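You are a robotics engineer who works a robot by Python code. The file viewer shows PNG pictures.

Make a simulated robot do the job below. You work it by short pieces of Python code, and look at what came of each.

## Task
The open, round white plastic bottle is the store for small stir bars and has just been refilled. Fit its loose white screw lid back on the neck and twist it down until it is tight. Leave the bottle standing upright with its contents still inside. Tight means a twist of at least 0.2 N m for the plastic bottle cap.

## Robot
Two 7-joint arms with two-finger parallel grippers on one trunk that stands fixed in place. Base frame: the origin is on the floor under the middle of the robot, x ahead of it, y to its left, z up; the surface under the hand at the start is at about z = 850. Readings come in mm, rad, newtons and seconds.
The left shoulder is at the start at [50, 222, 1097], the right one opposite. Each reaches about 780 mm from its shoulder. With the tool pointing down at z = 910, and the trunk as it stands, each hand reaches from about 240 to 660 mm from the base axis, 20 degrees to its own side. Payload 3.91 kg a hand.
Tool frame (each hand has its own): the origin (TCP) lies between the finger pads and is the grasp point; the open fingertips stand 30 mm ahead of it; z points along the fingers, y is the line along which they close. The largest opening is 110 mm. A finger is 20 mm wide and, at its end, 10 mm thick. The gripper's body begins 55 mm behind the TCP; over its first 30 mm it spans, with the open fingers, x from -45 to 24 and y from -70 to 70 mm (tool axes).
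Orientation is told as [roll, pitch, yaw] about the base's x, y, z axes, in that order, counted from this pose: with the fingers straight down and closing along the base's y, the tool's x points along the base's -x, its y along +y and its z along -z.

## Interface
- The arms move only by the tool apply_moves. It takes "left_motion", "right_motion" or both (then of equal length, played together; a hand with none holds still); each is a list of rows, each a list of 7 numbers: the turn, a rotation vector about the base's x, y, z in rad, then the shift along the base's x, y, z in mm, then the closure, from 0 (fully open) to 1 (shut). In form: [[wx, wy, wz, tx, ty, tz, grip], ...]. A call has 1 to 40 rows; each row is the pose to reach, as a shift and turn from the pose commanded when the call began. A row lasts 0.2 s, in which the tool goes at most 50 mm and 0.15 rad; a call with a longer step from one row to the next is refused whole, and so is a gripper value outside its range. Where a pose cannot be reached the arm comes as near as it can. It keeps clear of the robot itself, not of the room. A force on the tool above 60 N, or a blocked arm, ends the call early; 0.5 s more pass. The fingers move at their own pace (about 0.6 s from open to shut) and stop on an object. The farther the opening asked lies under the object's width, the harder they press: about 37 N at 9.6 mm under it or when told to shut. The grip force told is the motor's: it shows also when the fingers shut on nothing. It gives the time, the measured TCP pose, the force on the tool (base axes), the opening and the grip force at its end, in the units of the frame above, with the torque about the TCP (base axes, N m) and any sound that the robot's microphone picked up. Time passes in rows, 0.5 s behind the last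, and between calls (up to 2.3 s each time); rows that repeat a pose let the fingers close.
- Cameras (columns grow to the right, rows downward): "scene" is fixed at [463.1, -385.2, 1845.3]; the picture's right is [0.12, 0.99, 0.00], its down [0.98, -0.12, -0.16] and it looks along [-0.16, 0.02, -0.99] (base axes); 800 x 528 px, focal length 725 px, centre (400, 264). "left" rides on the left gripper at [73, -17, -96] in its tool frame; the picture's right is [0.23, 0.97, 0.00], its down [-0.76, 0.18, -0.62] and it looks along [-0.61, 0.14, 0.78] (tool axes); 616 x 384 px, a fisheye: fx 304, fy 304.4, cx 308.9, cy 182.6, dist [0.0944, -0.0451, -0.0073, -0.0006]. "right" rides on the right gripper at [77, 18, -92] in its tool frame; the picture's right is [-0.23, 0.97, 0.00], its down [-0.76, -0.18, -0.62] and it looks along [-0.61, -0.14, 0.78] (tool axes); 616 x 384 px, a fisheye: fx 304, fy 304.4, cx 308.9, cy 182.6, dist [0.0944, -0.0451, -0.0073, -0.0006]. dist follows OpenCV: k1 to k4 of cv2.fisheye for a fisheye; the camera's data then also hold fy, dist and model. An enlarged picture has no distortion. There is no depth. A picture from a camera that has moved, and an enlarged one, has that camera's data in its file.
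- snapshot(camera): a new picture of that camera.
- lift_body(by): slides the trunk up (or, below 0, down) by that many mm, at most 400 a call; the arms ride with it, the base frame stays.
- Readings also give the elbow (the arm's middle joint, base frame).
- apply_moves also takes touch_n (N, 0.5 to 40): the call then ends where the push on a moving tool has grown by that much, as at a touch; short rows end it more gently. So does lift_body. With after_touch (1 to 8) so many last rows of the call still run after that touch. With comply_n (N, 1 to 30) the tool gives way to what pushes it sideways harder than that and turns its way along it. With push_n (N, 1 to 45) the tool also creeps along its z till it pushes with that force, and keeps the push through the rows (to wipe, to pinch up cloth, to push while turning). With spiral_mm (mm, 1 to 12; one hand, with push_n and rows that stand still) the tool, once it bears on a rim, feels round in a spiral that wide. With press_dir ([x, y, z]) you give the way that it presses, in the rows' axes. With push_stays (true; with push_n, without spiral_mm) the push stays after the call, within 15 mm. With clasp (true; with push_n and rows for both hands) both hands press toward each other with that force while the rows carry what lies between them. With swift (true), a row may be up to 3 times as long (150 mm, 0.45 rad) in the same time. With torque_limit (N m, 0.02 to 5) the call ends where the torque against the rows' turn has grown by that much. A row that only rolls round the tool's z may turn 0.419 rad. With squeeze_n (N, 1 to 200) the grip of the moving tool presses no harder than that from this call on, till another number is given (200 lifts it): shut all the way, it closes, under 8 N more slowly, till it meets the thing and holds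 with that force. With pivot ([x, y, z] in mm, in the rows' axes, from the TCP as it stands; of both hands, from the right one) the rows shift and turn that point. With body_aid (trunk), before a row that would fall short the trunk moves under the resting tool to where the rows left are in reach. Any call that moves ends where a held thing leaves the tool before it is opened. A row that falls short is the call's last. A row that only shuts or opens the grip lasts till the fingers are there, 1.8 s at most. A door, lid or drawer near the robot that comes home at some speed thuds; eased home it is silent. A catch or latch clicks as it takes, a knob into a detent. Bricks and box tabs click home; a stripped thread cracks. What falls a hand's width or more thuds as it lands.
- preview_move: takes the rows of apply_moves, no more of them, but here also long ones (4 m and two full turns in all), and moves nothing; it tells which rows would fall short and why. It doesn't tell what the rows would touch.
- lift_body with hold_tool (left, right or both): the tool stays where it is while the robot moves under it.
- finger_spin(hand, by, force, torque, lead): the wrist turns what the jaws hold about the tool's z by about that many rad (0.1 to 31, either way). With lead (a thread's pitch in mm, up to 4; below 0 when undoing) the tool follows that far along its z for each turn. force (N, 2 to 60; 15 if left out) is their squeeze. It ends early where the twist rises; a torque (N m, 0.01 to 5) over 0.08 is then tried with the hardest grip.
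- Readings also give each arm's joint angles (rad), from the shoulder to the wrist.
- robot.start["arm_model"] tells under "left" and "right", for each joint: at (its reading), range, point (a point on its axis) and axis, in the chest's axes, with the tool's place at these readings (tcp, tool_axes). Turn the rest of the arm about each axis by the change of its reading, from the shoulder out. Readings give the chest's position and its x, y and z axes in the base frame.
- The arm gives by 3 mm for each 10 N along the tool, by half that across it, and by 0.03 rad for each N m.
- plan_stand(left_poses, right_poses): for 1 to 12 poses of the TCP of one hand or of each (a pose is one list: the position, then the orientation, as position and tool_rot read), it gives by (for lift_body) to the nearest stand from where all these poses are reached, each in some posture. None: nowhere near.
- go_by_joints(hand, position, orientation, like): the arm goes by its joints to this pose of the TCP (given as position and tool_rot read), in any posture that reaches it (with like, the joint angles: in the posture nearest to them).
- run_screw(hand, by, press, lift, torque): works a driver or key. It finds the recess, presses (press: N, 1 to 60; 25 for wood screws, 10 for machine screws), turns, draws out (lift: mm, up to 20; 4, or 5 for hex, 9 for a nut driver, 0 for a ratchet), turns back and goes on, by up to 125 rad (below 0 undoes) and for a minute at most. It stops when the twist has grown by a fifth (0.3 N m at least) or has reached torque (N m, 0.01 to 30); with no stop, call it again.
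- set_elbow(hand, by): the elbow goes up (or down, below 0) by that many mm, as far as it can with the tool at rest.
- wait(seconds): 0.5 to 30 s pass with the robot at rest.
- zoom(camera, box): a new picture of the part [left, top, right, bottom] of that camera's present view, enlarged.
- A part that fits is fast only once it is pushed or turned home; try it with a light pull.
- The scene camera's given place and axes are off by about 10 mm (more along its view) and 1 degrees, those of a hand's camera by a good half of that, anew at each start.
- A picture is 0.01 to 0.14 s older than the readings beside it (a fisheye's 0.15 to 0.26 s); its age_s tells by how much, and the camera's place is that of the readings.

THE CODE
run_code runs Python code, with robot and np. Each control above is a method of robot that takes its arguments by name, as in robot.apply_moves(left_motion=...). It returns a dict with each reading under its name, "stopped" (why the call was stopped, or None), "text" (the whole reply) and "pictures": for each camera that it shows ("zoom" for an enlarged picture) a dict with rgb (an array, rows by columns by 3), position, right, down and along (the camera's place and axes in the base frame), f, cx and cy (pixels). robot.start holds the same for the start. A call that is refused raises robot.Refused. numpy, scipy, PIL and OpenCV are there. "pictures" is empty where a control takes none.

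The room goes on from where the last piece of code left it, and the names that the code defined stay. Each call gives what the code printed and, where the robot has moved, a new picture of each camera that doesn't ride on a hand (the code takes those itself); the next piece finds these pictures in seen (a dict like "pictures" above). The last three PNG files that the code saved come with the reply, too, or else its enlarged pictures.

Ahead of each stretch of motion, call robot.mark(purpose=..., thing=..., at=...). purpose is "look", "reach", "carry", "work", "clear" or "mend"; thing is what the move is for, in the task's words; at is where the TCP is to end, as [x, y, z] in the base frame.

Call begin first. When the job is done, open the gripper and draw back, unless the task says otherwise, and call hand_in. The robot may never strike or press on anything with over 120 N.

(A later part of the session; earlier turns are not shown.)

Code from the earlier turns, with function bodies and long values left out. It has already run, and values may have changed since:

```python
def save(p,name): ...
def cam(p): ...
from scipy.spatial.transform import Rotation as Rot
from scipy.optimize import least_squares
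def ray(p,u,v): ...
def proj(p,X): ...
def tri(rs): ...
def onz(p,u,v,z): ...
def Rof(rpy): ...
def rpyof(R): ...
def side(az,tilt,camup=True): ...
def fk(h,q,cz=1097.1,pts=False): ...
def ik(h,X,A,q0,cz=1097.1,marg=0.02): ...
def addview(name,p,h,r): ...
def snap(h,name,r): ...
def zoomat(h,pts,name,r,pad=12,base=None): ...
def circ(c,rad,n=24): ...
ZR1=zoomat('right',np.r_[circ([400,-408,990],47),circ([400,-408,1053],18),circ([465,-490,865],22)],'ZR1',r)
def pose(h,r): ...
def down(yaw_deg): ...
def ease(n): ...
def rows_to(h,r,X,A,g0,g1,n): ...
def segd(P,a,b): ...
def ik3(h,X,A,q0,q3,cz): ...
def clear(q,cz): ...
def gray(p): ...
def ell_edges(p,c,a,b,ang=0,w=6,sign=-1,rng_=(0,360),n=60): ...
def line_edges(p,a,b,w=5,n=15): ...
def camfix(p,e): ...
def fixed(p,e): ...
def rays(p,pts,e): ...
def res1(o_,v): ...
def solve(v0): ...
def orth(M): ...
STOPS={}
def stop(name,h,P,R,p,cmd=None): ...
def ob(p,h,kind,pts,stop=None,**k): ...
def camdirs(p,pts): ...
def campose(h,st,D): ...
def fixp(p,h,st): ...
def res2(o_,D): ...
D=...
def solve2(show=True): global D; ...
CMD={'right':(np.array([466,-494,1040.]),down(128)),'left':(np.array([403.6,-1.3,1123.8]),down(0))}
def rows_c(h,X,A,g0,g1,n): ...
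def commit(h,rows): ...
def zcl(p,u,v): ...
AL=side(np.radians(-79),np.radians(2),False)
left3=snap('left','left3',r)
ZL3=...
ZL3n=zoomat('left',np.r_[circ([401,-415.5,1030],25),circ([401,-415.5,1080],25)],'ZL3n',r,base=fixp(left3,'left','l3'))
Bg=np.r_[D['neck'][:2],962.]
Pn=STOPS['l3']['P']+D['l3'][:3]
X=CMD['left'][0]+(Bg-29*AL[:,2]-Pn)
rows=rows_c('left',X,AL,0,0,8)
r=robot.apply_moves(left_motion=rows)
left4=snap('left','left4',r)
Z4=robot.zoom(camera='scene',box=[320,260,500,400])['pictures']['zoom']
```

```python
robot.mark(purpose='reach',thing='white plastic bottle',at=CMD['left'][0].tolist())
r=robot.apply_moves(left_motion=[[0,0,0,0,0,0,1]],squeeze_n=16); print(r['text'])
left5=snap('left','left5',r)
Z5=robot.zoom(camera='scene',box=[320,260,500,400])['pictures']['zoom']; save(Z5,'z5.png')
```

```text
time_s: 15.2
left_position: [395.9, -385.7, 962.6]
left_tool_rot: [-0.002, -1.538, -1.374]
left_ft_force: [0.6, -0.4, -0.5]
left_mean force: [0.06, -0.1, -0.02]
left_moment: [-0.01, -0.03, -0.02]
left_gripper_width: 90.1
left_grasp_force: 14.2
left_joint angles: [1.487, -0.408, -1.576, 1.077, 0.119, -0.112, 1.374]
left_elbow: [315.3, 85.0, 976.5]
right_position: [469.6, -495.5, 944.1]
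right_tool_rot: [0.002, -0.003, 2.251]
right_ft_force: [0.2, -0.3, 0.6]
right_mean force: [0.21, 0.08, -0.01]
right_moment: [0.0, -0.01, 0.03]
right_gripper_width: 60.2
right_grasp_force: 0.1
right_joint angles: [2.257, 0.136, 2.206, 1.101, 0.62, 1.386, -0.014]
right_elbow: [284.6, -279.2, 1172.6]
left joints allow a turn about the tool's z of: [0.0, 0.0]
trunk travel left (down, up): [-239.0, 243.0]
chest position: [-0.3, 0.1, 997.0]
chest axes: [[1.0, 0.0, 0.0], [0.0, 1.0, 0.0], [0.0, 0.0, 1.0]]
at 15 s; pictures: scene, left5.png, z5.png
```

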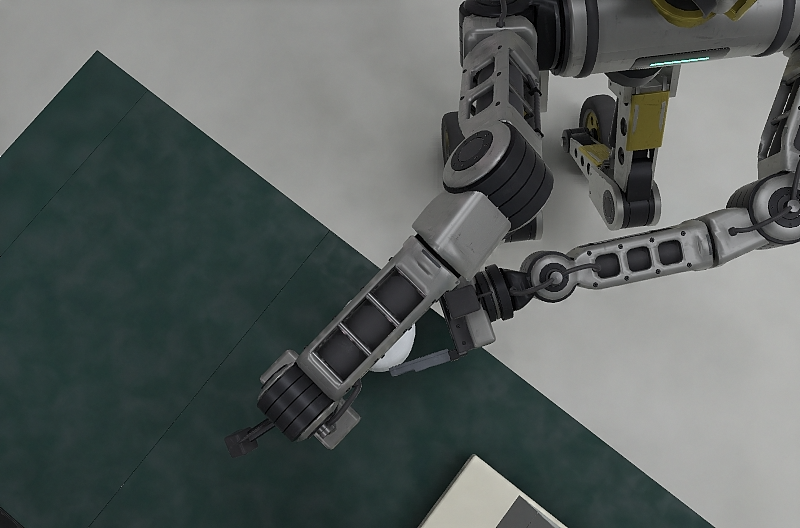

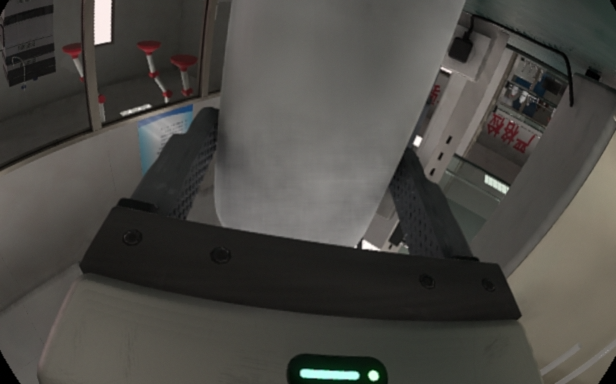

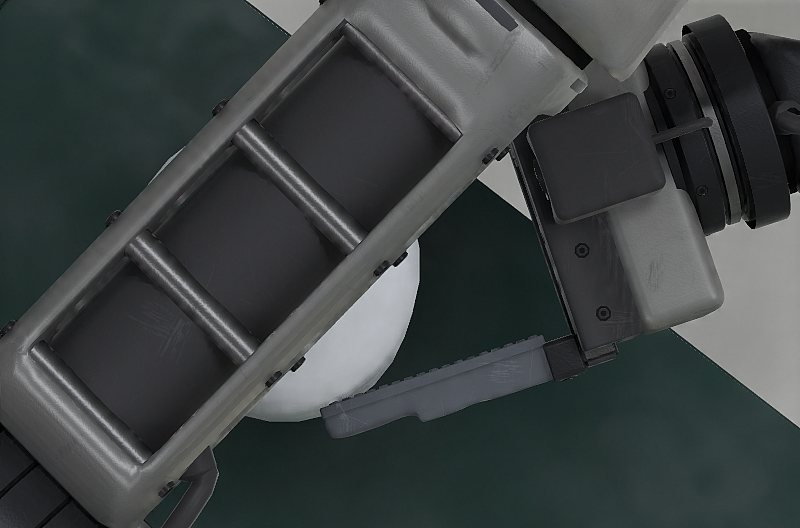

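```python
rows=[[0,0,0,6*s,29*s,1.5*np.sin(np.pi*s),1] for s in ease(7)]
rows=[[float(x) for x in w] for w in rows]
robot.mark(purpose='carry',thing='white plastic bottle',at=(CMD['left'][0]+[6,29,0]).tolist())
r=robot.apply_moves(left_motion=rows); commit('left',rows); print(r['text'])
left6=snap('left','left6',r); stop('l6','left',*pose('left',r),left6)
Z6=robot.zoom(camera='scene',box=[320,260,500,400])['pictures']['zoom']; save(Z6,'z6.png')
```

```text
time_s: 16.7
left_position: [402.0, -359.2, 962.5]
left_tool_rot: [-0.005, -1.535, -1.371]
left_ft_force: [0.5, 0.5, -0.2]
left_moment: [-0.02, 0.02, 0.01]
left_gripper_width: 90.1
left_grasp_force: 13.4
left_joint angles: [1.487, -0.305, -1.573, 1.206, 0.124, -0.136, 1.367]
left_elbow: [326.9, 115.4, 976.4]
right_position: [469.7, -495.5, 944.0]
right_tool_rot: [0.002, -0.003, 2.251]
right_ft_force: [-1.2, -0.3, 0.3]
right_moment: [-0.02, 0.0, 0.03]
right_gripper_width: 60.2
right_grasp_force: 0.1
right_joint angles: [2.257, 0.136, 2.206, 1.101, 0.62, 1.386, -0.014]
right_elbow: [284.6, -279.2, 1172.6]
left joints allow a turn about the tool's z of: [6.109, -2.269]
trunk travel left (down, up): [-239.0, 243.0]
chest position: [-0.2, 0.1, 997.0]
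chest axes: [[1.0, 0.0, -0.0001], [0.0, 1.0, 0.0], [0.0001, 0.0, 1.0]]
l6 [ 402.  -359.2  962.5] [ 400.797 -358.338  964.062] [ 401.398 -358.769  963.281]
at 17 s; pictures: scene, left6.png, z6.png
```

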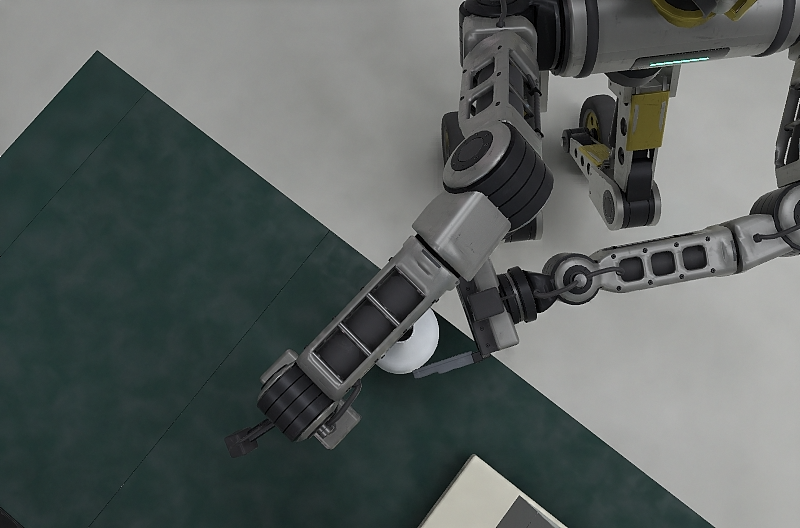

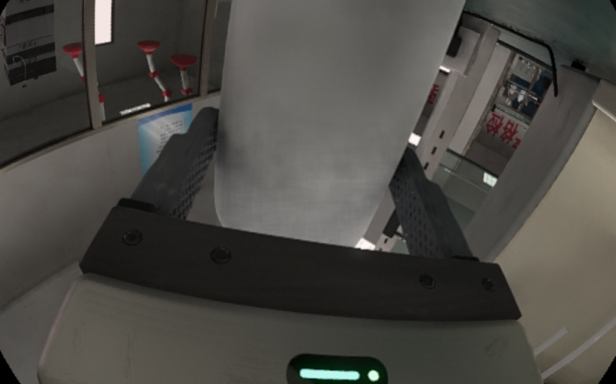

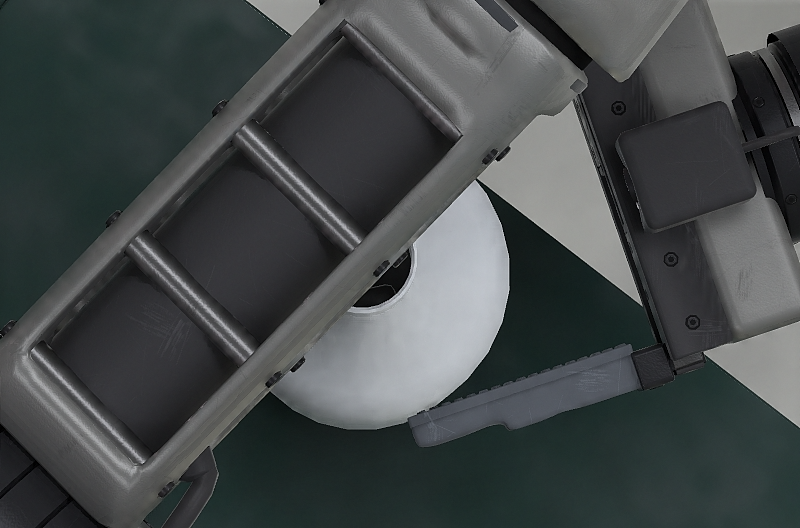

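```python
d=19*AL[:,2]
rows=[[0,0,0,0,0,0,0.06]]+[[0,0,0,*map(float,d*s),0.06] for s in ease(3)]+[[0,0,0,*map(float,d),1]]
robot.mark(purpose='reach',thing='white plastic bottle',at=(CMD['left'][0]+d).tolist())
r=robot.apply_moves(left_motion=rows,squeeze_n=25); commit('left',rows); print(r['text'])
left7=snap('left','left7',r); stop('l7','left',*pose('left',r),left7)
Z7=robot.zoom(camera='scene',box=[320,260,500,400])['pictures']['zoom']; save(Z7,'z7.png')
right4=snap('right','right4',r)
BP=np.vstack([circ([406.7,-388,z],rad) for z,rad in((900,46),(950,46),(975,46),(1005,46),(1020,41),(1031,31),(1042,17),(1060.5,16))])
q=np.array(r['right_joint angles'])
for q3 in(2.5,2.3,2.2,2.1,2.0):
    qq,e=ik3('right',np.array([468.5,-496,882]),down(129),q,q3,997.); print(q3,qq[4],clear(qq,997.))
```

```text
time_s: 18.8
left_position: [404.1, -375.5, 961.4]
left_tool_rot: [0.002, -1.535, -1.383]
left_ft_force: [-0.9, 0.6, 0.2]
left_moment: [-0.01, 0.0, 0.02]
left_gripper_width: 90.9
left_grasp_force: 16.0
left_joint angles: [1.491, -0.375, -1.58, 1.094, 0.133, -0.094, 1.363]
left_elbow: [318.0, 94.4, 974.9]
right_position: [469.6, -495.5, 944.1]
right_tool_rot: [0.002, -0.003, 2.251]
right_ft_force: [0.3, -0.4, 0.2]
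right_moment: [0.0, -0.02, 0.0]
right_gripper_width: 60.2
right_grasp_force: 0.2
right_joint angles: [2.257, 0.136, 2.206, 1.101, 0.62, 1.386, -0.014]
right_elbow: [284.6, -279.2, 1172.6]
left joints allow a turn about the tool's z of: [5.76, -2.967]
trunk travel left (down, up): [-239.0, 243.0]
chest position: [-0.3, 0.1, 997.0]
chest axes: [[1.0, 0.0, 0.0], [0.0, 1.0, 0.0], [0.0, 0.0, 1.0]]
l7 [ 404.1 -375.5  961.4] [ 404.33  -377.163  962.56 ] [ 404.215 -376.331  961.98 ]
2.5 0.33714219570580645 (np.float64(60.47348089498436), array([ 271.25 , -312.648, 1176.167]))
2.3 0.6132309432100773 (np.float64(50.419094614922635), array([ 293.038, -283.966, 1159.379]))
2.2 0.7399674603046287 (np.float64(45.062776741004406), array([ 302.987, -271.903, 1147.945]))
2.1 0.8592663963664404 (np.float64(39.52482830986148), array([ 312.108, -261.547, 1134.898]))
2.0 0.9718748082794523 (np.float64(33.79291123581456), array([ 320.306, -252.962, 1120.53 ]))
at 19 s; pictures: scene, left7.png, z7.png, right4.png
```

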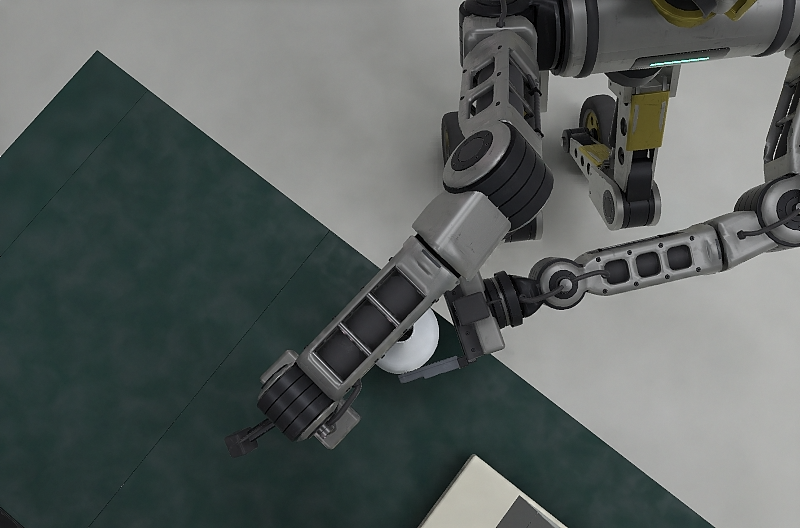

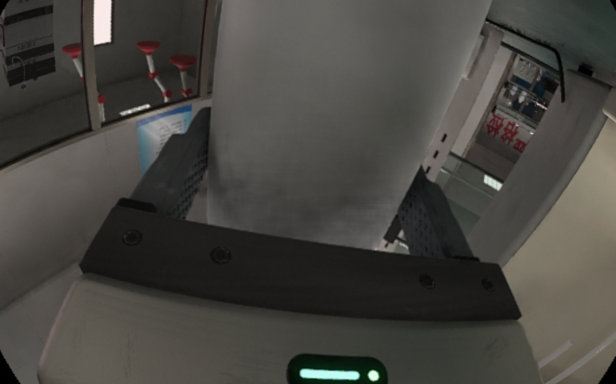

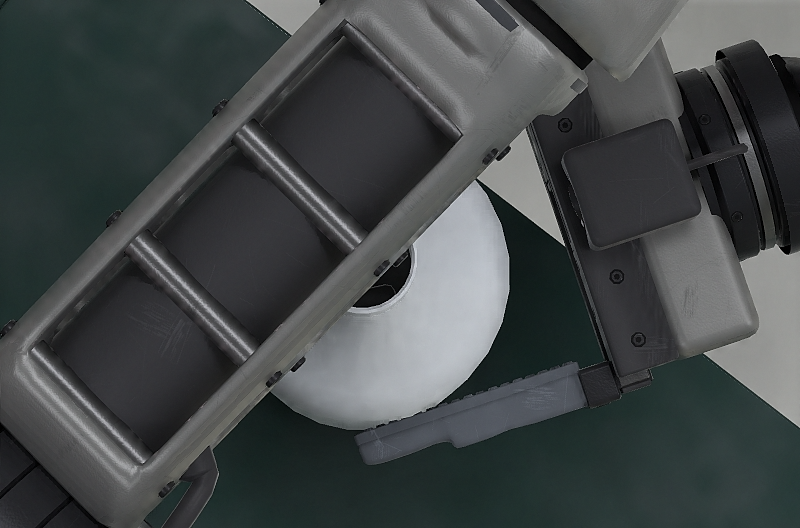

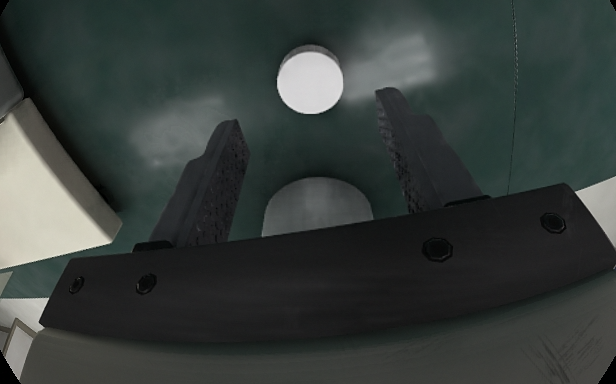

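```python
robot.mark(purpose='reach',thing='white screw lid',at=[468.3,-496.1,882])
r=robot.set_elbow(hand='right',by=22); print(r['text'])
right5=snap('right','right5',r); stop('r5','right',*pose('right',r),right5)
ZR5=zoomat('right',np.r_[circ([468.5,-496,847],22),circ([468.5,-496,866],22)],'ZR5',r,base=fixp(right5,'right','r5'))
```

```text
time_s: 19.6
left_position: [404.0, -375.6, 961.4]
left_tool_rot: [0.014, -1.536, -1.39]
left_ft_force: [-0.2, -0.4, 0.5]
left_moment: [-0.01, 0.02, -0.01]
left_gripper_width: 90.8
left_grasp_force: 22.0
left_joint angles: [1.489, -0.375, -1.58, 1.093, 0.133, -0.094, 1.363]
left_elbow: [318.0, 94.4, 974.9]
right_position: [469.6, -495.5, 944.3]
right_tool_rot: [0.002, -0.001, 2.251]
right_ft_force: [0.1, -0.4, 0.0]
right_moment: [-0.02, 0.0, 0.03]
right_gripper_width: 60.2
right_grasp_force: 0.1
right_joint angles: [2.37, 0.239, 2.44, 1.105, 0.337, 1.311, 0.129]
right_elbow: [261.6, -305.2, 1191.8]
trunk travel left (down, up): [-239.0, 243.0]
chest position: [-0.5, 0.0, 997.5]
chest axes: [[1.0, 0.0001, 0.0003], [-0.0001, 1.0, 0.0002], [-0.0003, -0.0002, 1.0]]
r5 [ 469.6 -495.5  944.3] [ 470.091 -495.191  945.917] [ 469.846 -495.346  945.108]
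at 20 s; pictures: scene, right5.png, ZR5.png
```

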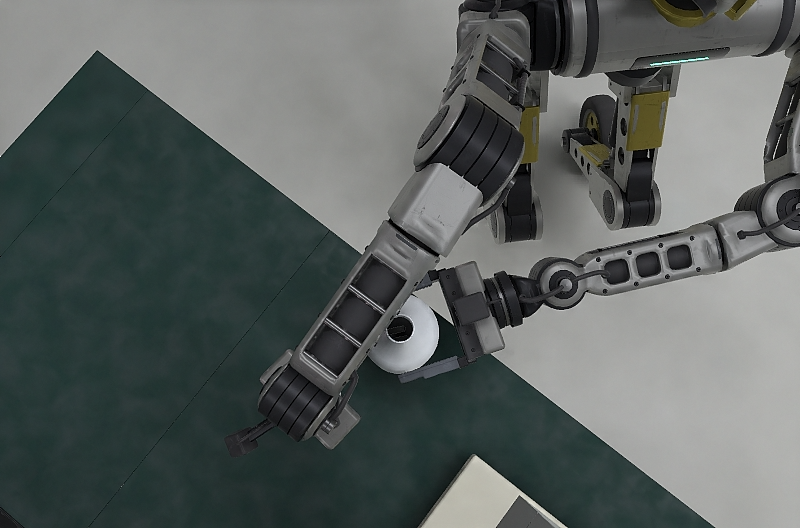

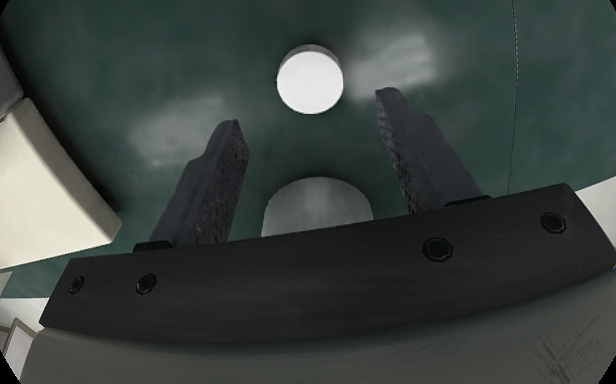

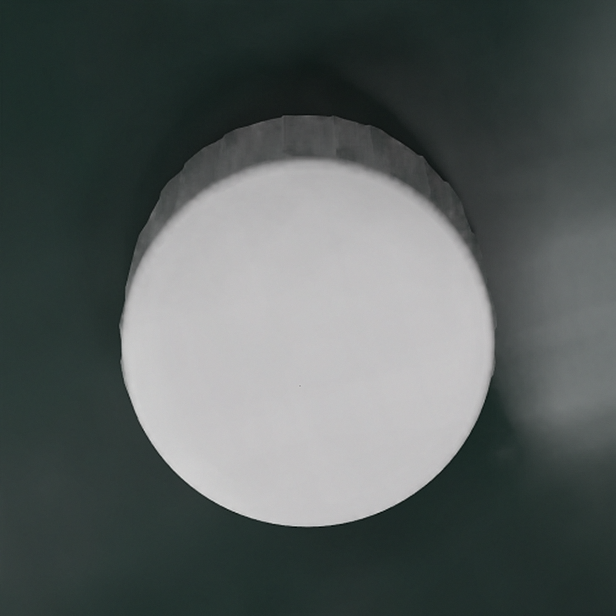

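```python
ob(ZR5,'right','lid',ell_edges(ZR5,(308,342),186,185,w=8),'r5')
import io,contextlib
def qsolve(keys=('lid','neck')):
    with contextlib.redirect_stdout(io.StringIO()) as f: solve2()
    L=f.getvalue().splitlines()
    for l in L:
        if l.split(' ')[0] in keys: print(l)
    print(L[-1][-260:])
qsolve()
def true(st): return STOPS[st]['P']+D[st][:3], Rot.from_rotvec(D[st][3:]).as_matrix()@STOPS[st]['R']
X=CMD['right'][0]+np.r_[D['lid'][:2],881.5]-true('r5')[0]
rows=rows_c('right',X,down(129),0.45,0.52,7)
robot.mark(purpose='reach',thing='white screw lid',at=X.tolist())
r=robot.apply_moves(right_motion=rows); commit('right',rows); print(r['text'])
print(clear(np.array(r['right_joint angles']),r['chest position'][2]))
right6=snap('right','right6',r); stop('r6','right',*pose('right',r),right6)
ZR6=zoomat('right',np.r_[circ([468.5,-496,847],28),circ([468.5,-496,866],28)],'ZR6',r,base=fixp(right6,'right','r6'))
```

```text
lid [ 468.431 -496.053  865.168   19.526] +- [0.307 0.344 0.961 0.081]
neck [ 400.683 -415.47  1060.403   15.96 ] +- [0.289 0.303 0.723 0.072]
e', -0.03, 0.02), ('r2edge', 0.02, 0.11), ('l0edge', 0.03, 0.6), ('Nonetip', 0.06, 0.12), ('Nonetip', -0.09, 0.1), ('Nonetip', -0.01, 0.05), ('Nonetip', -0.05, 0.13), ('r3lid', 0.01, 0.14), ('l3cyl', -0.05, 0.08), ('l3neck', 0.01, 0.21), ('r5lid', 0.02, 0.13)]
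time_s: 21.4
left_position: [404.1, -375.5, 961.4]
left_tool_rot: [0.001, -1.536, -1.381]
left_ft_force: [-0.5, 0.2, 0.8]
left_moment: [-0.08, 0.02, -0.02]
left_gripper_width: 90.8
left_grasp_force: 22.0
left_joint angles: [1.491, -0.375, -1.58, 1.093, 0.133, -0.094, 1.363]
left_elbow: [318.0, 94.4, 974.9]
right_position: [466.3, -496.4, 881.8]
right_tool_rot: [-0.002, 0.0, 2.252]
right_ft_force: [0.2, -0.4, 1.1]
right_moment: [-0.01, -0.01, -0.02]
right_gripper_width: 54.1
right_grasp_force: 0.1
right_joint angles: [2.178, 0.134, 2.244, 1.21, 0.684, 1.229, -0.072]
right_elbow: [298.5, -278.2, 1151.0]
right joints allow a turn about the tool's z of: [3.316, -3.142]
trunk travel left (down, up): [-239.0, 243.0]
chest position: [-0.3, 0.1, 997.0]
chest axes: [[1.0, 0.0, 0.0], [0.0, 1.0, 0.0], [0.0, 0.0, 1.0]]
(np.float64(47.83559650656897), array([ 298.135, -277.606, 1153.885]))
r6 [ 466.3 -496.4  881.8] [ 466.349 -496.945  882.042] [ 466.325 -496.673  881.921]
at 21 s; pictures: scene, right6.png, ZR6.png
```

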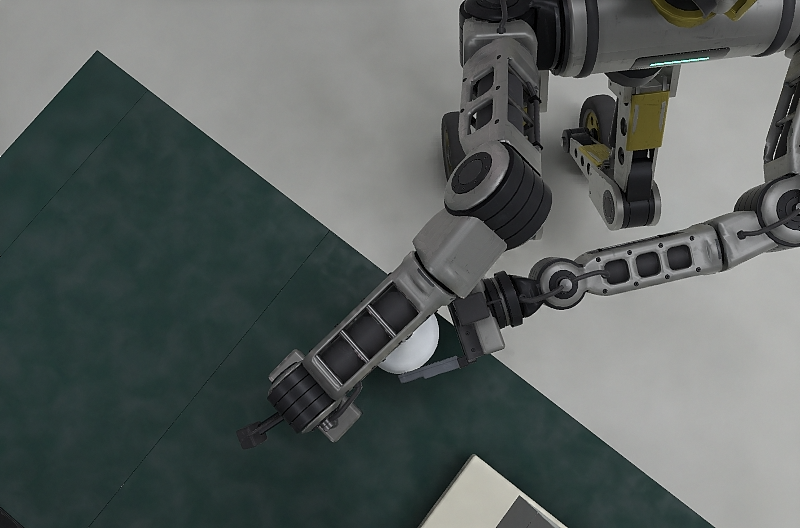

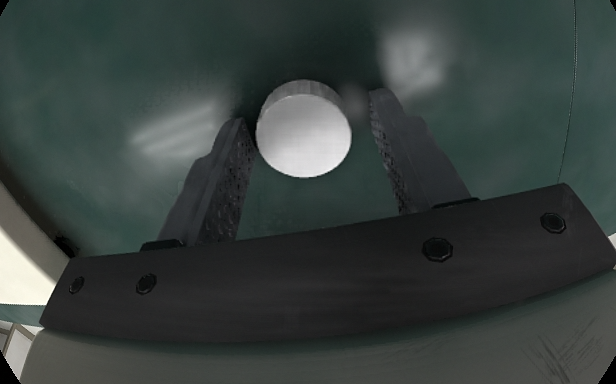

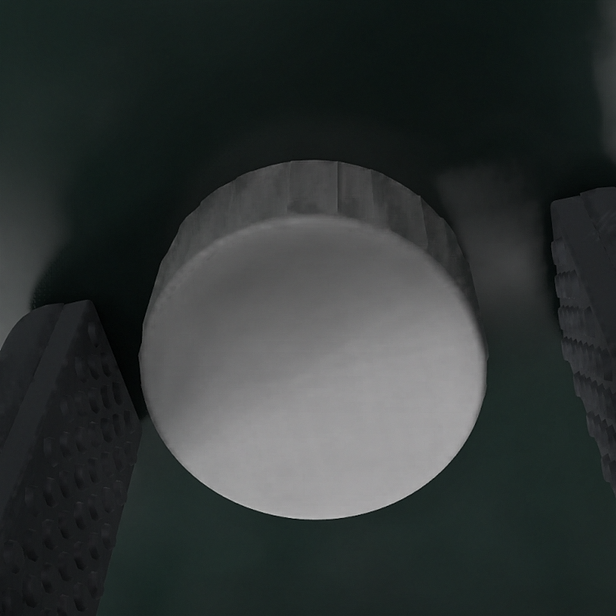

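```python
ob(ZR6,'right','lid',ell_edges(ZR6,(314,366),172,153,w=8),'r6')
qsolve(('lid','neck','r6','right','edge','tip'))
P,R=true('r6'); print(P,'lid top in tool',R.T@(D['lid'][:3]-P))
p=fixp(ZR6,'right','r6')
for z in (846,848,850): print(z,[round(np.linalg.norm(onz(p,u,v,z)[:2]-D['lid'][:2]),2) for u,v in((312,160),(250,172),(375,170))])
```

```text
right [-15.842  -4.17    0.261   0.005   0.002  -0.005] +- [0.392 0.332 0.812 0.001]
lid [ 468.375 -495.991  865.695   19.492] +- [0.286 0.329 0.892 0.078]
neck [ 400.715 -415.489 1060.502   15.95 ] +- [0.278 0.294 0.72  0.072]
edge [-307.553    0.78   848.012] +- [0.596 0.002 0.886]
tip [ 9.733 29.563  0.624] +- [0.135 0.768 0.262]
r6 [ 0.199 -0.338 -0.414 -0.    -0.    -0.   ] +- [0.316 0.358 0.468 0.001]
e', 0.03, 0.12), ('l0edge', 0.04, 0.6), ('Nonetip', 0.06, 0.13), ('Nonetip', -0.09, 0.1), ('Nonetip', -0.02, 0.05), ('Nonetip', -0.04, 0.13), ('r3lid', -0.02, 0.14), ('l3cyl', -0.05, 0.08), ('l3neck', 0.01, 0.22), ('r5lid', -0.01, 0.13), ('r6lid', 0.06, 0.12)]
[ 466.524 -497.011  881.507] lid top in tool [ 0.364 -2.049 15.816]
846 [np.float64(18.28), np.float64(18.46), np.float64(18.56)]
848 [np.float64(18.98), np.float64(19.06), np.float64(19.2)]
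850 [np.float64(19.67), np.float64(19.67), np.float64(19.84)]
at 21 s; pictures: none, as the robot has not moved
```

```python
rows=[[0,0,0,1.5,0.9,0,1]]
robot.mark(purpose='reach',thing='white screw lid',at=[468.4,-496,881.5])
r=robot.apply_moves(right_motion=rows,squeeze_n=16); commit('right',rows)
def brief(r):
    print('t',r['time_s'],'stopped',r['stopped'])
    for h in('left','right'): print(h,{k.split('_',1)[1]:v for k,v in r.items() if k.startswith(h+'_') and 'elbow' not in k})
    for l in r['text'].splitlines():
        if not l.startswith(('left_','right_','time_s','trunk','chest')): print(l)
brief(r); print(clear(np.array(r['right_joint angles']),r['chest position'][2]))
right7=snap('right','right7',r)
Z8=robot.zoom(camera='scene',box=[370,300,440,360])['pictures']['zoom']
sm=lambda s,a,b:(1-np.cos(np.pi*np.clip((s-a)/(b-a),0,1)))/2
T=np.array([406.5,-388.3,1128])-CMD['right'][0]
n=28; carry=[]
w=np.r_[np.zeros(5),0.03,0.07,0.11,[0.145]*17,0.11,0.07,0.025].cumsum(); w*=np.radians(155)/w[-1]
for i in range(1,n+1):
    carry.append([0,0,float(w[i-1]),float(T[0]*sm(i,8,24)),float(T[1]*sm(i,8,24)),float(T[2]*sm(i,0,12)),1])
print(np.diff(w).max(),robot.preview_move(right_motion=carry)['text'])
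```

```text
t 22.4 stopped None
left {'position': [404.1, -375.5, 961.4], 'tool_rot': [-0.001, -1.536, -1.379], 'ft_force': [-0.7, 0.2, 0.4], 'moment': [0.02, -0.01, -0.02], 'gripper_width': 90.8, 'grasp_force': 21.7, 'joint angles': [1.491, -0.375, -1.58, 1.094, 0.133, -0.094, 1.363]}
right {'position': [469.3, -496.0, 882.3], 'tool_rot': [-0.002, 0.0, 2.252], 'ft_force': [0.1, -0.5, -0.4], 'moment': [0.01, 0.01, 0.0], 'gripper_width': 39.1, 'grasp_force': 9.8, 'joint angles': [2.175, 0.134, 2.246, 1.201, 0.684, 1.232, -0.066]}
right joints allow a turn about the tool's z of: [3.142, -3.142]
(np.float64(47.71384027706408), array([ 298.625, -277.581, 1153.118]))
0.13620234353671057 every row is in reach
at 22 s; pictures: scene, right7.png
```

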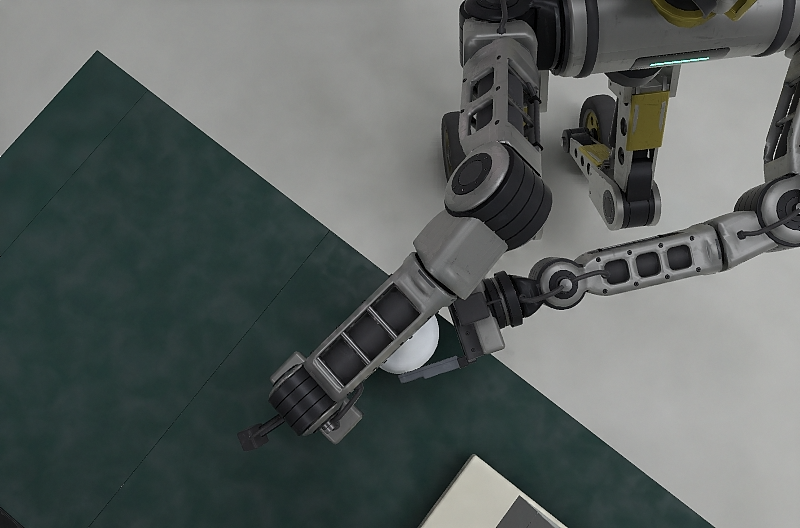

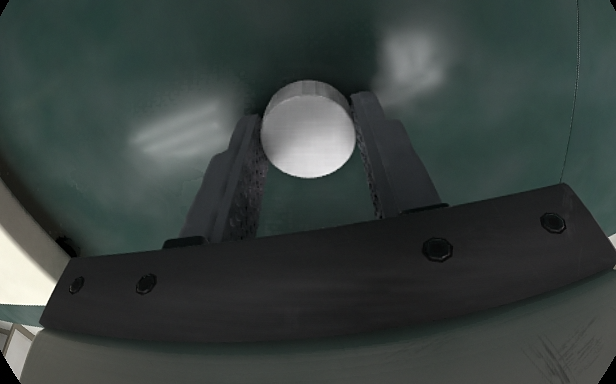

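```python
robot.mark(purpose='carry',thing='white screw lid',at=[406.5,-388.3,1128])
r=robot.apply_moves(right_motion=carry); commit('right',carry); brief(r)
right8=snap('right','right8',r); stop('r8','right',*pose('right',r),right8,CMD['right'][0])
ZR8=zoomat('right',np.r_[circ([406.5,-388.3,1040],24),circ([406.5,-388.3,1113],24)],'ZR8',r,base=fixp(right8,'right','r8'))
left8=robot.snapshot(camera='left')['pictures']['left']
```

```text
t 28.5 stopped None
left {'position': [404.0, -375.7, 961.4], 'tool_rot': [0.0, -1.537, -1.377], 'ft_force': [0.4, 0.0, -0.7], 'moment': [0.01, -0.04, 0.02], 'gripper_width': 90.8, 'grasp_force': 21.7, 'joint angles': [1.491, -0.375, -1.58, 1.093, 0.134, -0.094, 1.363]}
right {'position': [407.2, -388.4, 1127.5], 'tool_rot': [-0.001, 0.001, -1.331], 'ft_force': [0.1, -0.2, -0.2], 'moment': [0.02, -0.03, -0.05], 'gripper_width': 38.9, 'grasp_force': 14.3, 'joint angles': [2.663, -0.129, 2.222, 1.189, 0.456, 1.726, -2.576]}
right joints allow a turn about the tool's z of: [5.934, -0.524]
r8 [ 407.2 -388.4 1127.5] [ 407.802 -388.735 1127.803] [ 407.167 -388.478 1127.768]
at 28 s; pictures: scene, right8.png, ZR8.png
```

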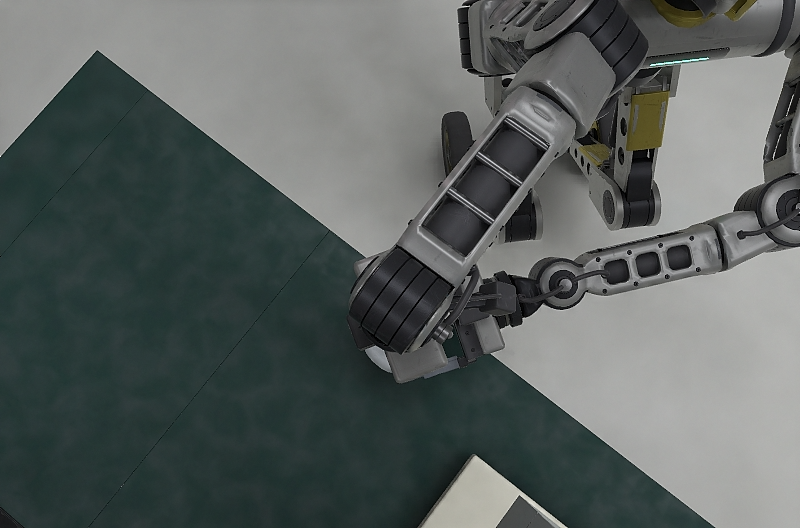

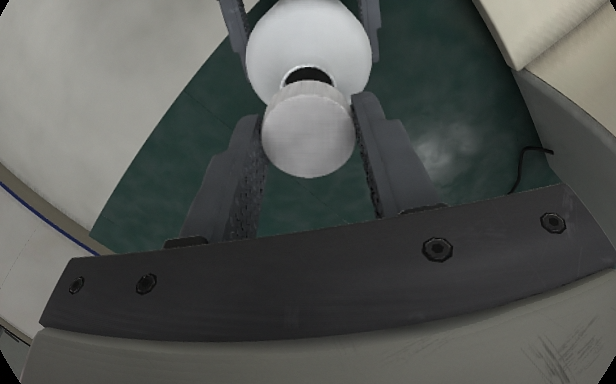

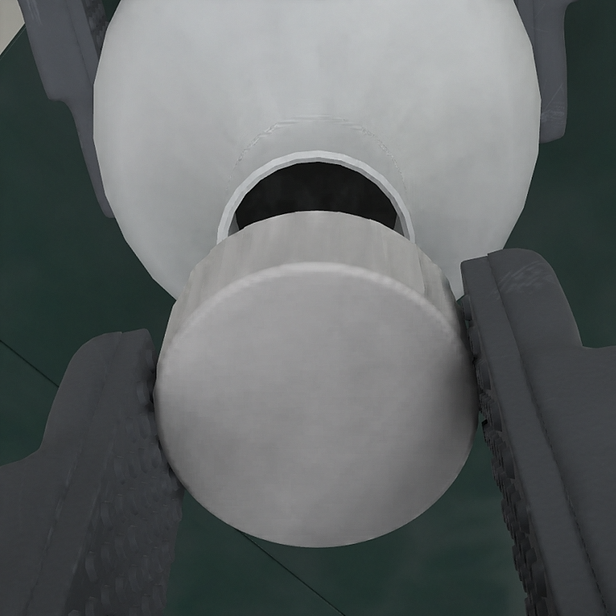

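```python
def fitc(p,pts,z,rad=None):
    X=np.array([onz(p,u,v,z)[:2] for u,v in pts])
    f=lambda c:np.linalg.norm(X-c[:2],axis=1)-(c[2] if rad is None else rad)
    s=least_squares(f,np.r_[X.mean(0)*0+(C0 if np.linalg.norm(X.mean(0)-C0)<22 else X.mean(0)),16],loss='soft_l1',f_scale=.2); return s.x,round(float(s.fun.std()),2),len(X)
C0=np.array([406.5,-388.3]); zn=D['neck'][2]
inner=fitc(fixp(ZR1,'right','r1'),ell_edges(ZR1,(364,398),78,69,ang=-35,w=4,sign=1),zn); print('inner',inner)
p=fixp(ZR8,'right','r8')
pi=ell_edges(ZR8,(316,242),88,80,w=7,sign=1,rng_=(195,345),n=40)
po=ell_edges(ZR8,(316,243),99,92,w=4,sign=-1,rng_=(185,355),n=40)
print(fitc(p,pi,zn),fitc(p,pi,zn,inner[0][2]),fitc(p,po,zn),fitc(p,po,zn,15.95))
P,R=STOPS['r8']['P'],STOPS['r8']['R']
pl=ell_edges(ZR8,(318,404),161,143,w=5,rng_=(30,150),n=40)
print('lid top',fitc(p,pl,P[2]-16,19.5),fitc(p,np.r_[pl,ell_edges(ZR8,(318,404),161,143,w=4,rng_=(210,330),n=40)],P[2]-16),P)
print('lid bottom',fitc(p,[(190,272),(230,236),(270,216),(318,210),(365,217),(410,241),(443,272)],P[2]-32,19.5))
ps=fixp(Z7,'scene',None); print('scene',fitc(ps,ell_edges(Z7,(363,260),55,55,w=4,rng_=(-10,100),n=30),zn,15.95))
```

```text
inner (array([ 400.693, -415.585,   14.236]), 0.03, 60)
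(array([ 406.889, -388.327,   14.309]), 0.13, 40) (array([ 406.882, -388.239,   16.   ]), 0.13, 40) (array([ 406.863, -388.273,   15.893]), 0.03, 40) (array([ 406.866, -388.345,   16.   ]), 0.04, 40)
lid top (array([ 407.146, -388.92 ,   16.   ]), 0.02, 40) (array([ 407.134, -388.814,   19.584]), 0.08, 79) [ 407.167 -388.478 1127.768]
lid bottom (array([ 407.122, -388.534,   16.   ]), 0.13, 7)
scene (array([ 407.073, -388.285,   16.   ]), 0.07, 30)
at 28 s; pictures: none, as the robot has not moved
```

```python
zs=[5,10,15,20,25,30,33,35.5,37.5,39.5,41,42.5,44,45.5,47,48.5,50,51.5]
rows=[[0,0,0,-0.25*min(1,z/20),0.4*min(1,z/20),-z,1] for z in zs]
robot.mark(purpose='carry',thing='white screw lid',at=[406.9,-388.3,1084])
r=robot.apply_moves(right_motion=rows,touch_n=3.5); brief(r)
right9=snap('right','right9',r); stop('r9','right',*pose('right',r),right9)
BOX=[235,40,385,190]
ZR9=robot.zoom(camera='right',box=BOX)['pictures']['zoom']; save(ZR9,'ZR9.png')
```

```text
t 32.6 stopped stopped in row 18 (right hand): the force on the tool changed by as much as was asked; the commanded pose now lies on the row's line, as far along as the tool got
left {'position': [403.9, -375.6, 961.4], 'tool_rot': [0.0, -1.535, -1.376], 'ft_force': [-0.1, 0.7, 0.3], 'moment': [0.01, -0.01, -0.02], 'gripper_width': 90.8, 'grasp_force': 22.0, 'joint angles': [1.491, -0.375, -1.58, 1.094, 0.134, -0.094, 1.363]}
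right {'position': [407.1, -387.2, 1081.0], 'tool_rot': [-0.001, -0.001, -1.331], 'ft_force': [0.2, -0.7, 0.2], 'moment': [-0.02, -0.02, 0.01], 'gripper_width': 38.9, 'grasp_force': 14.2, 'joint angles': [2.649, -0.173, 2.239, 1.368, 0.483, 1.574, -2.62]}
right joints allow a turn about the tool's z of: [5.934, -0.524]
stopped in row 18 (right hand): the force on the tool changed by as much as was asked; the commanded pose now lies on the row's line, as far along as the tool got
r9 [ 407.1 -387.2 1081. ] [ 406.763 -387.788 1081.564] [ 406.931 -387.494 1081.282]
at 33 s; pictures: scene, right9.png, ZR9.png
```

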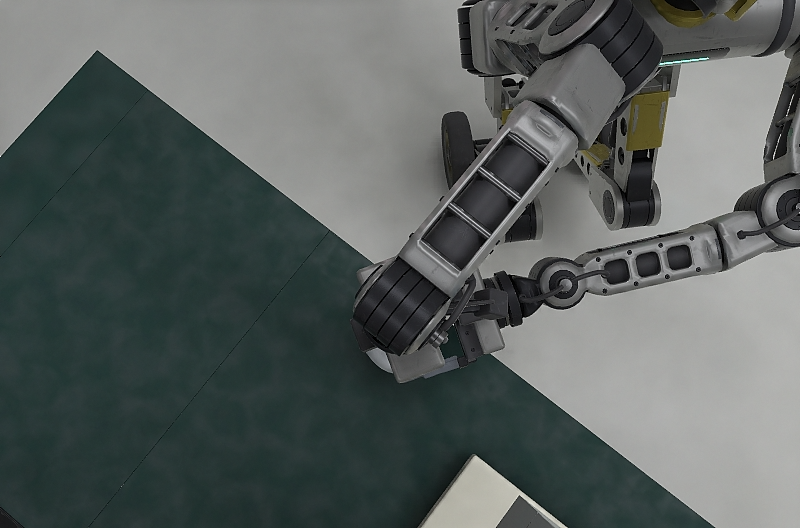

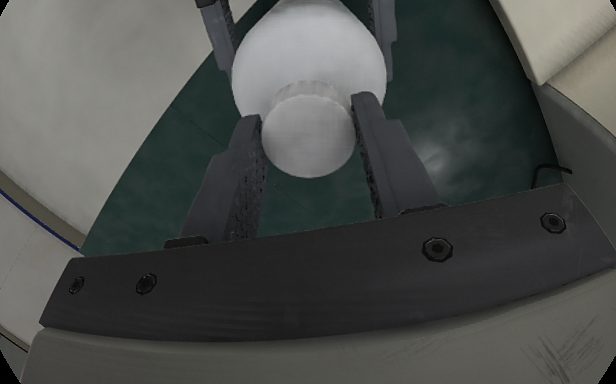

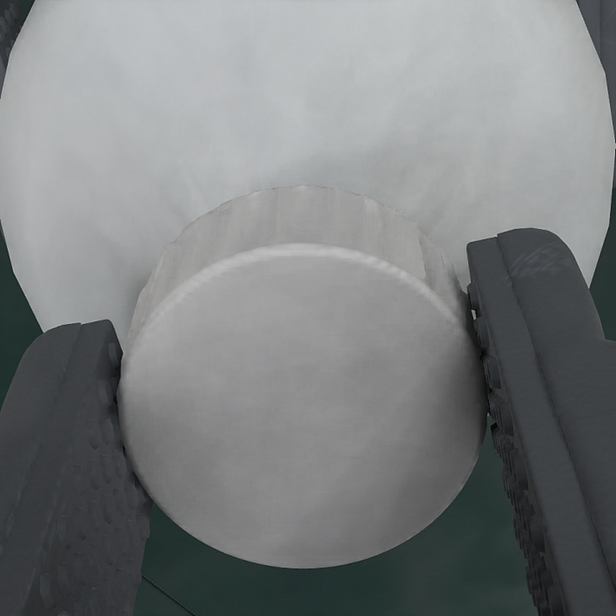

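```python
st=np.r_[0.1,0.2,[0.3]*10,0.2,[0.15]*13].cumsum()
rows=[[0,0,-float(a),0,-0.6*min(1,float(a)/2),0,1] for a in st]
robot.mark(purpose='work',thing='white screw lid',at=[406.9,-388.3,1077])
r=robot.apply_moves(right_motion=rows,push_n=5,torque_limit=0.18); brief(r)
right10=snap('right','right10',r); stop('r10','right',*pose('right',r),right10)
ZR10=robot.zoom(camera='right',box=BOX)['pictures']['zoom']; save(ZR10,'ZR10.png')
left10=snap('left','left10',r)
```

```text
t 37.2 stopped stopped in row 21 (right hand): the torque grew by the amount asked; the commanded pose is now the measured one
left {'position': [404.0, -375.7, 961.4], 'tool_rot': [0.02, -1.534, -1.398], 'ft_force': [-1.2, 0.0, 0.3], 'moment': [0.06, -0.08, 0.2], 'gripper_width': 90.8, 'grasp_force': 21.6, 'joint angles': [1.494, -0.375, -1.581, 1.094, 0.138, -0.096, 1.365]}
right {'position': [406.8, -388.3, 1078.5], 'tool_rot': [-0.004, 0.001, 0.488], 'ft_force': [0.8, 0.5, 1.0], 'moment': [0.04, -0.04, -0.23], 'gripper_width': 39.0, 'grasp_force': 13.9, 'joint angles': [2.058, -0.304, 1.323, 1.381, 1.148, 2.012, 1.419]}
right joints allow a turn about the tool's z of: [1.571, -5.061]
stopped in row 21 (right hand): the torque grew by the amount asked; the commanded pose is now the measured one
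r10 [ 406.8 -388.3 1078.5] [ 406.783 -387.267 1078.328] [ 406.792 -387.784 1078.414]
at 37 s; pictures: scene, right10.png, ZR10.png, left10.png
```

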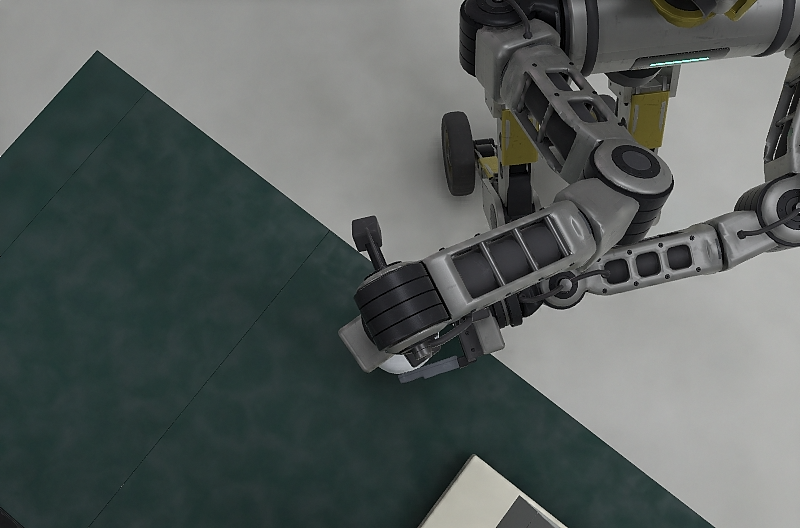

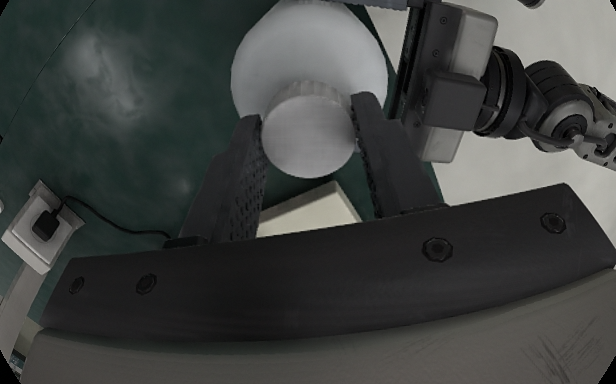

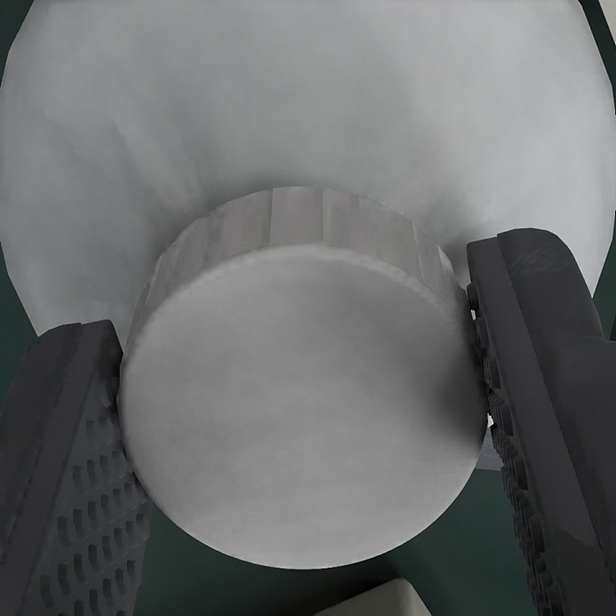

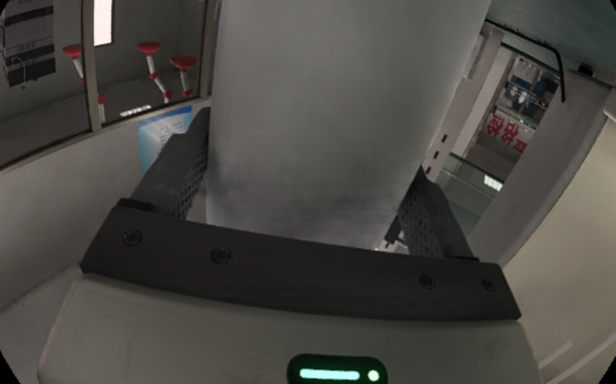

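```python
print(r['right_elbow'])
rows=[[0,0,-0.02*i,0,0,0,1] for i in range(1,6)]
robot.mark(purpose='work',thing='white screw lid',at=[406.9,-388.3,1078])
r=robot.apply_moves(right_motion=rows,squeeze_n=22,torque_limit=0.75); brief(r)
ZR11=robot.zoom(camera='right',box=BOX); print(ZR11['text'][:300]); ZR11=ZR11['pictures']['zoom']; save(ZR11,'ZR11.png')
```

```text
[302.4, -152.8, 1136.9]
t 38.6 stopped None
left {'position': [403.6, -375.6, 961.4], 'tool_rot': [-0.044, -1.535, -1.349], 'ft_force': [0.3, -0.4, 0.3], 'moment': [0.07, 0.03, -0.25], 'gripper_width': 90.8, 'grasp_force': 21.8, 'joint angles': [1.503, -0.375, -1.588, 1.086, 0.145, -0.07, 1.37]}
right {'position': [406.5, -388.3, 1078.4], 'tool_rot': [-0.002, 0.002, 0.402], 'ft_force': [-1.0, -0.2, 0.4], 'moment': [-0.01, -0.02, 0.28], 'gripper_width': 38.6, 'grasp_force': 21.7, 'joint angles': [2.161, -0.319, 1.478, 1.379, 1.044, 1.923, 1.559]}
right joints allow a turn about the tool's z of: [1.396, -5.061]
3.82 times; it has an f, cx and cy of its own
at 39 s; pictures: scene, ZR11.png
```

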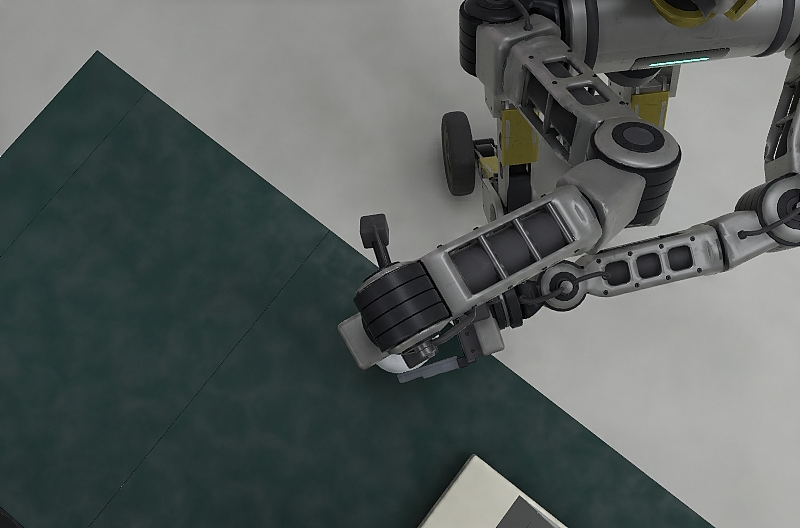

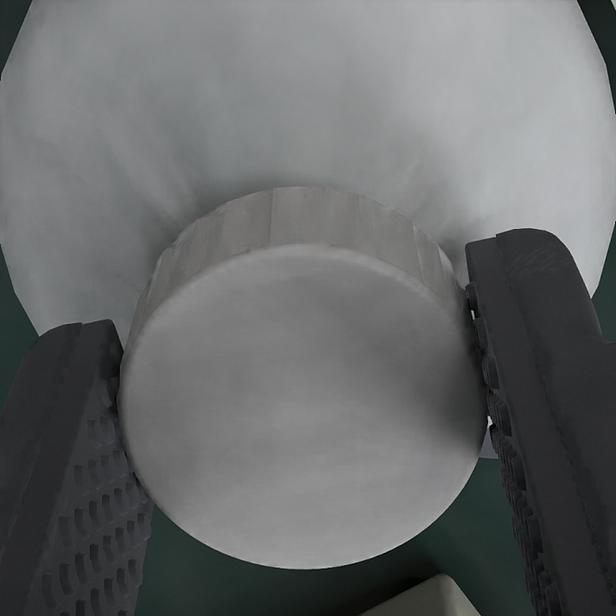

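```python
rows=[[0,0,-0.02*i,0,0,0,1] for i in range(1,7)]
r=robot.apply_moves(right_motion=rows,torque_limit=0.3); brief(r)
ZR12=robot.zoom(camera='right',box=BOX)['pictures']['zoom']; save(ZR12,'ZR12.png')
right12=snap('right','right12',r); stop('r12','right',*pose('right',r),right12)
left12=snap('left','left12',r)
```

```text
t 40.2 stopped None
left {'position': [403.6, -375.5, 961.4], 'tool_rot': [-0.046, -1.533, -1.349], 'ft_force': [0.2, 0.5, 0.4], 'moment': [-0.01, 0.03, -0.32], 'gripper_width': 90.8, 'grasp_force': 21.7, 'joint angles': [1.501, -0.375, -1.588, 1.084, 0.145, -0.066, 1.368]}
right {'position': [406.4, -388.1, 1078.3], 'tool_rot': [-0.003, 0.001, 0.278], 'ft_force': [0.2, -0.8, -0.7], 'moment': [0.0, -0.03, 0.36], 'gripper_width': 38.6, 'grasp_force': 21.9, 'joint angles': [2.278, -0.321, 1.656, 1.379, 0.927, 1.826, 1.747]}
right joints allow a turn about the tool's z of: [1.222, -5.236]
r12 [ 406.4 -388.1 1078.3] [ 405.829 -388.314 1078.163] [ 406.114 -388.207 1078.231]
at 40 s; pictures: scene, ZR12.png, right12.png, left12.png
```

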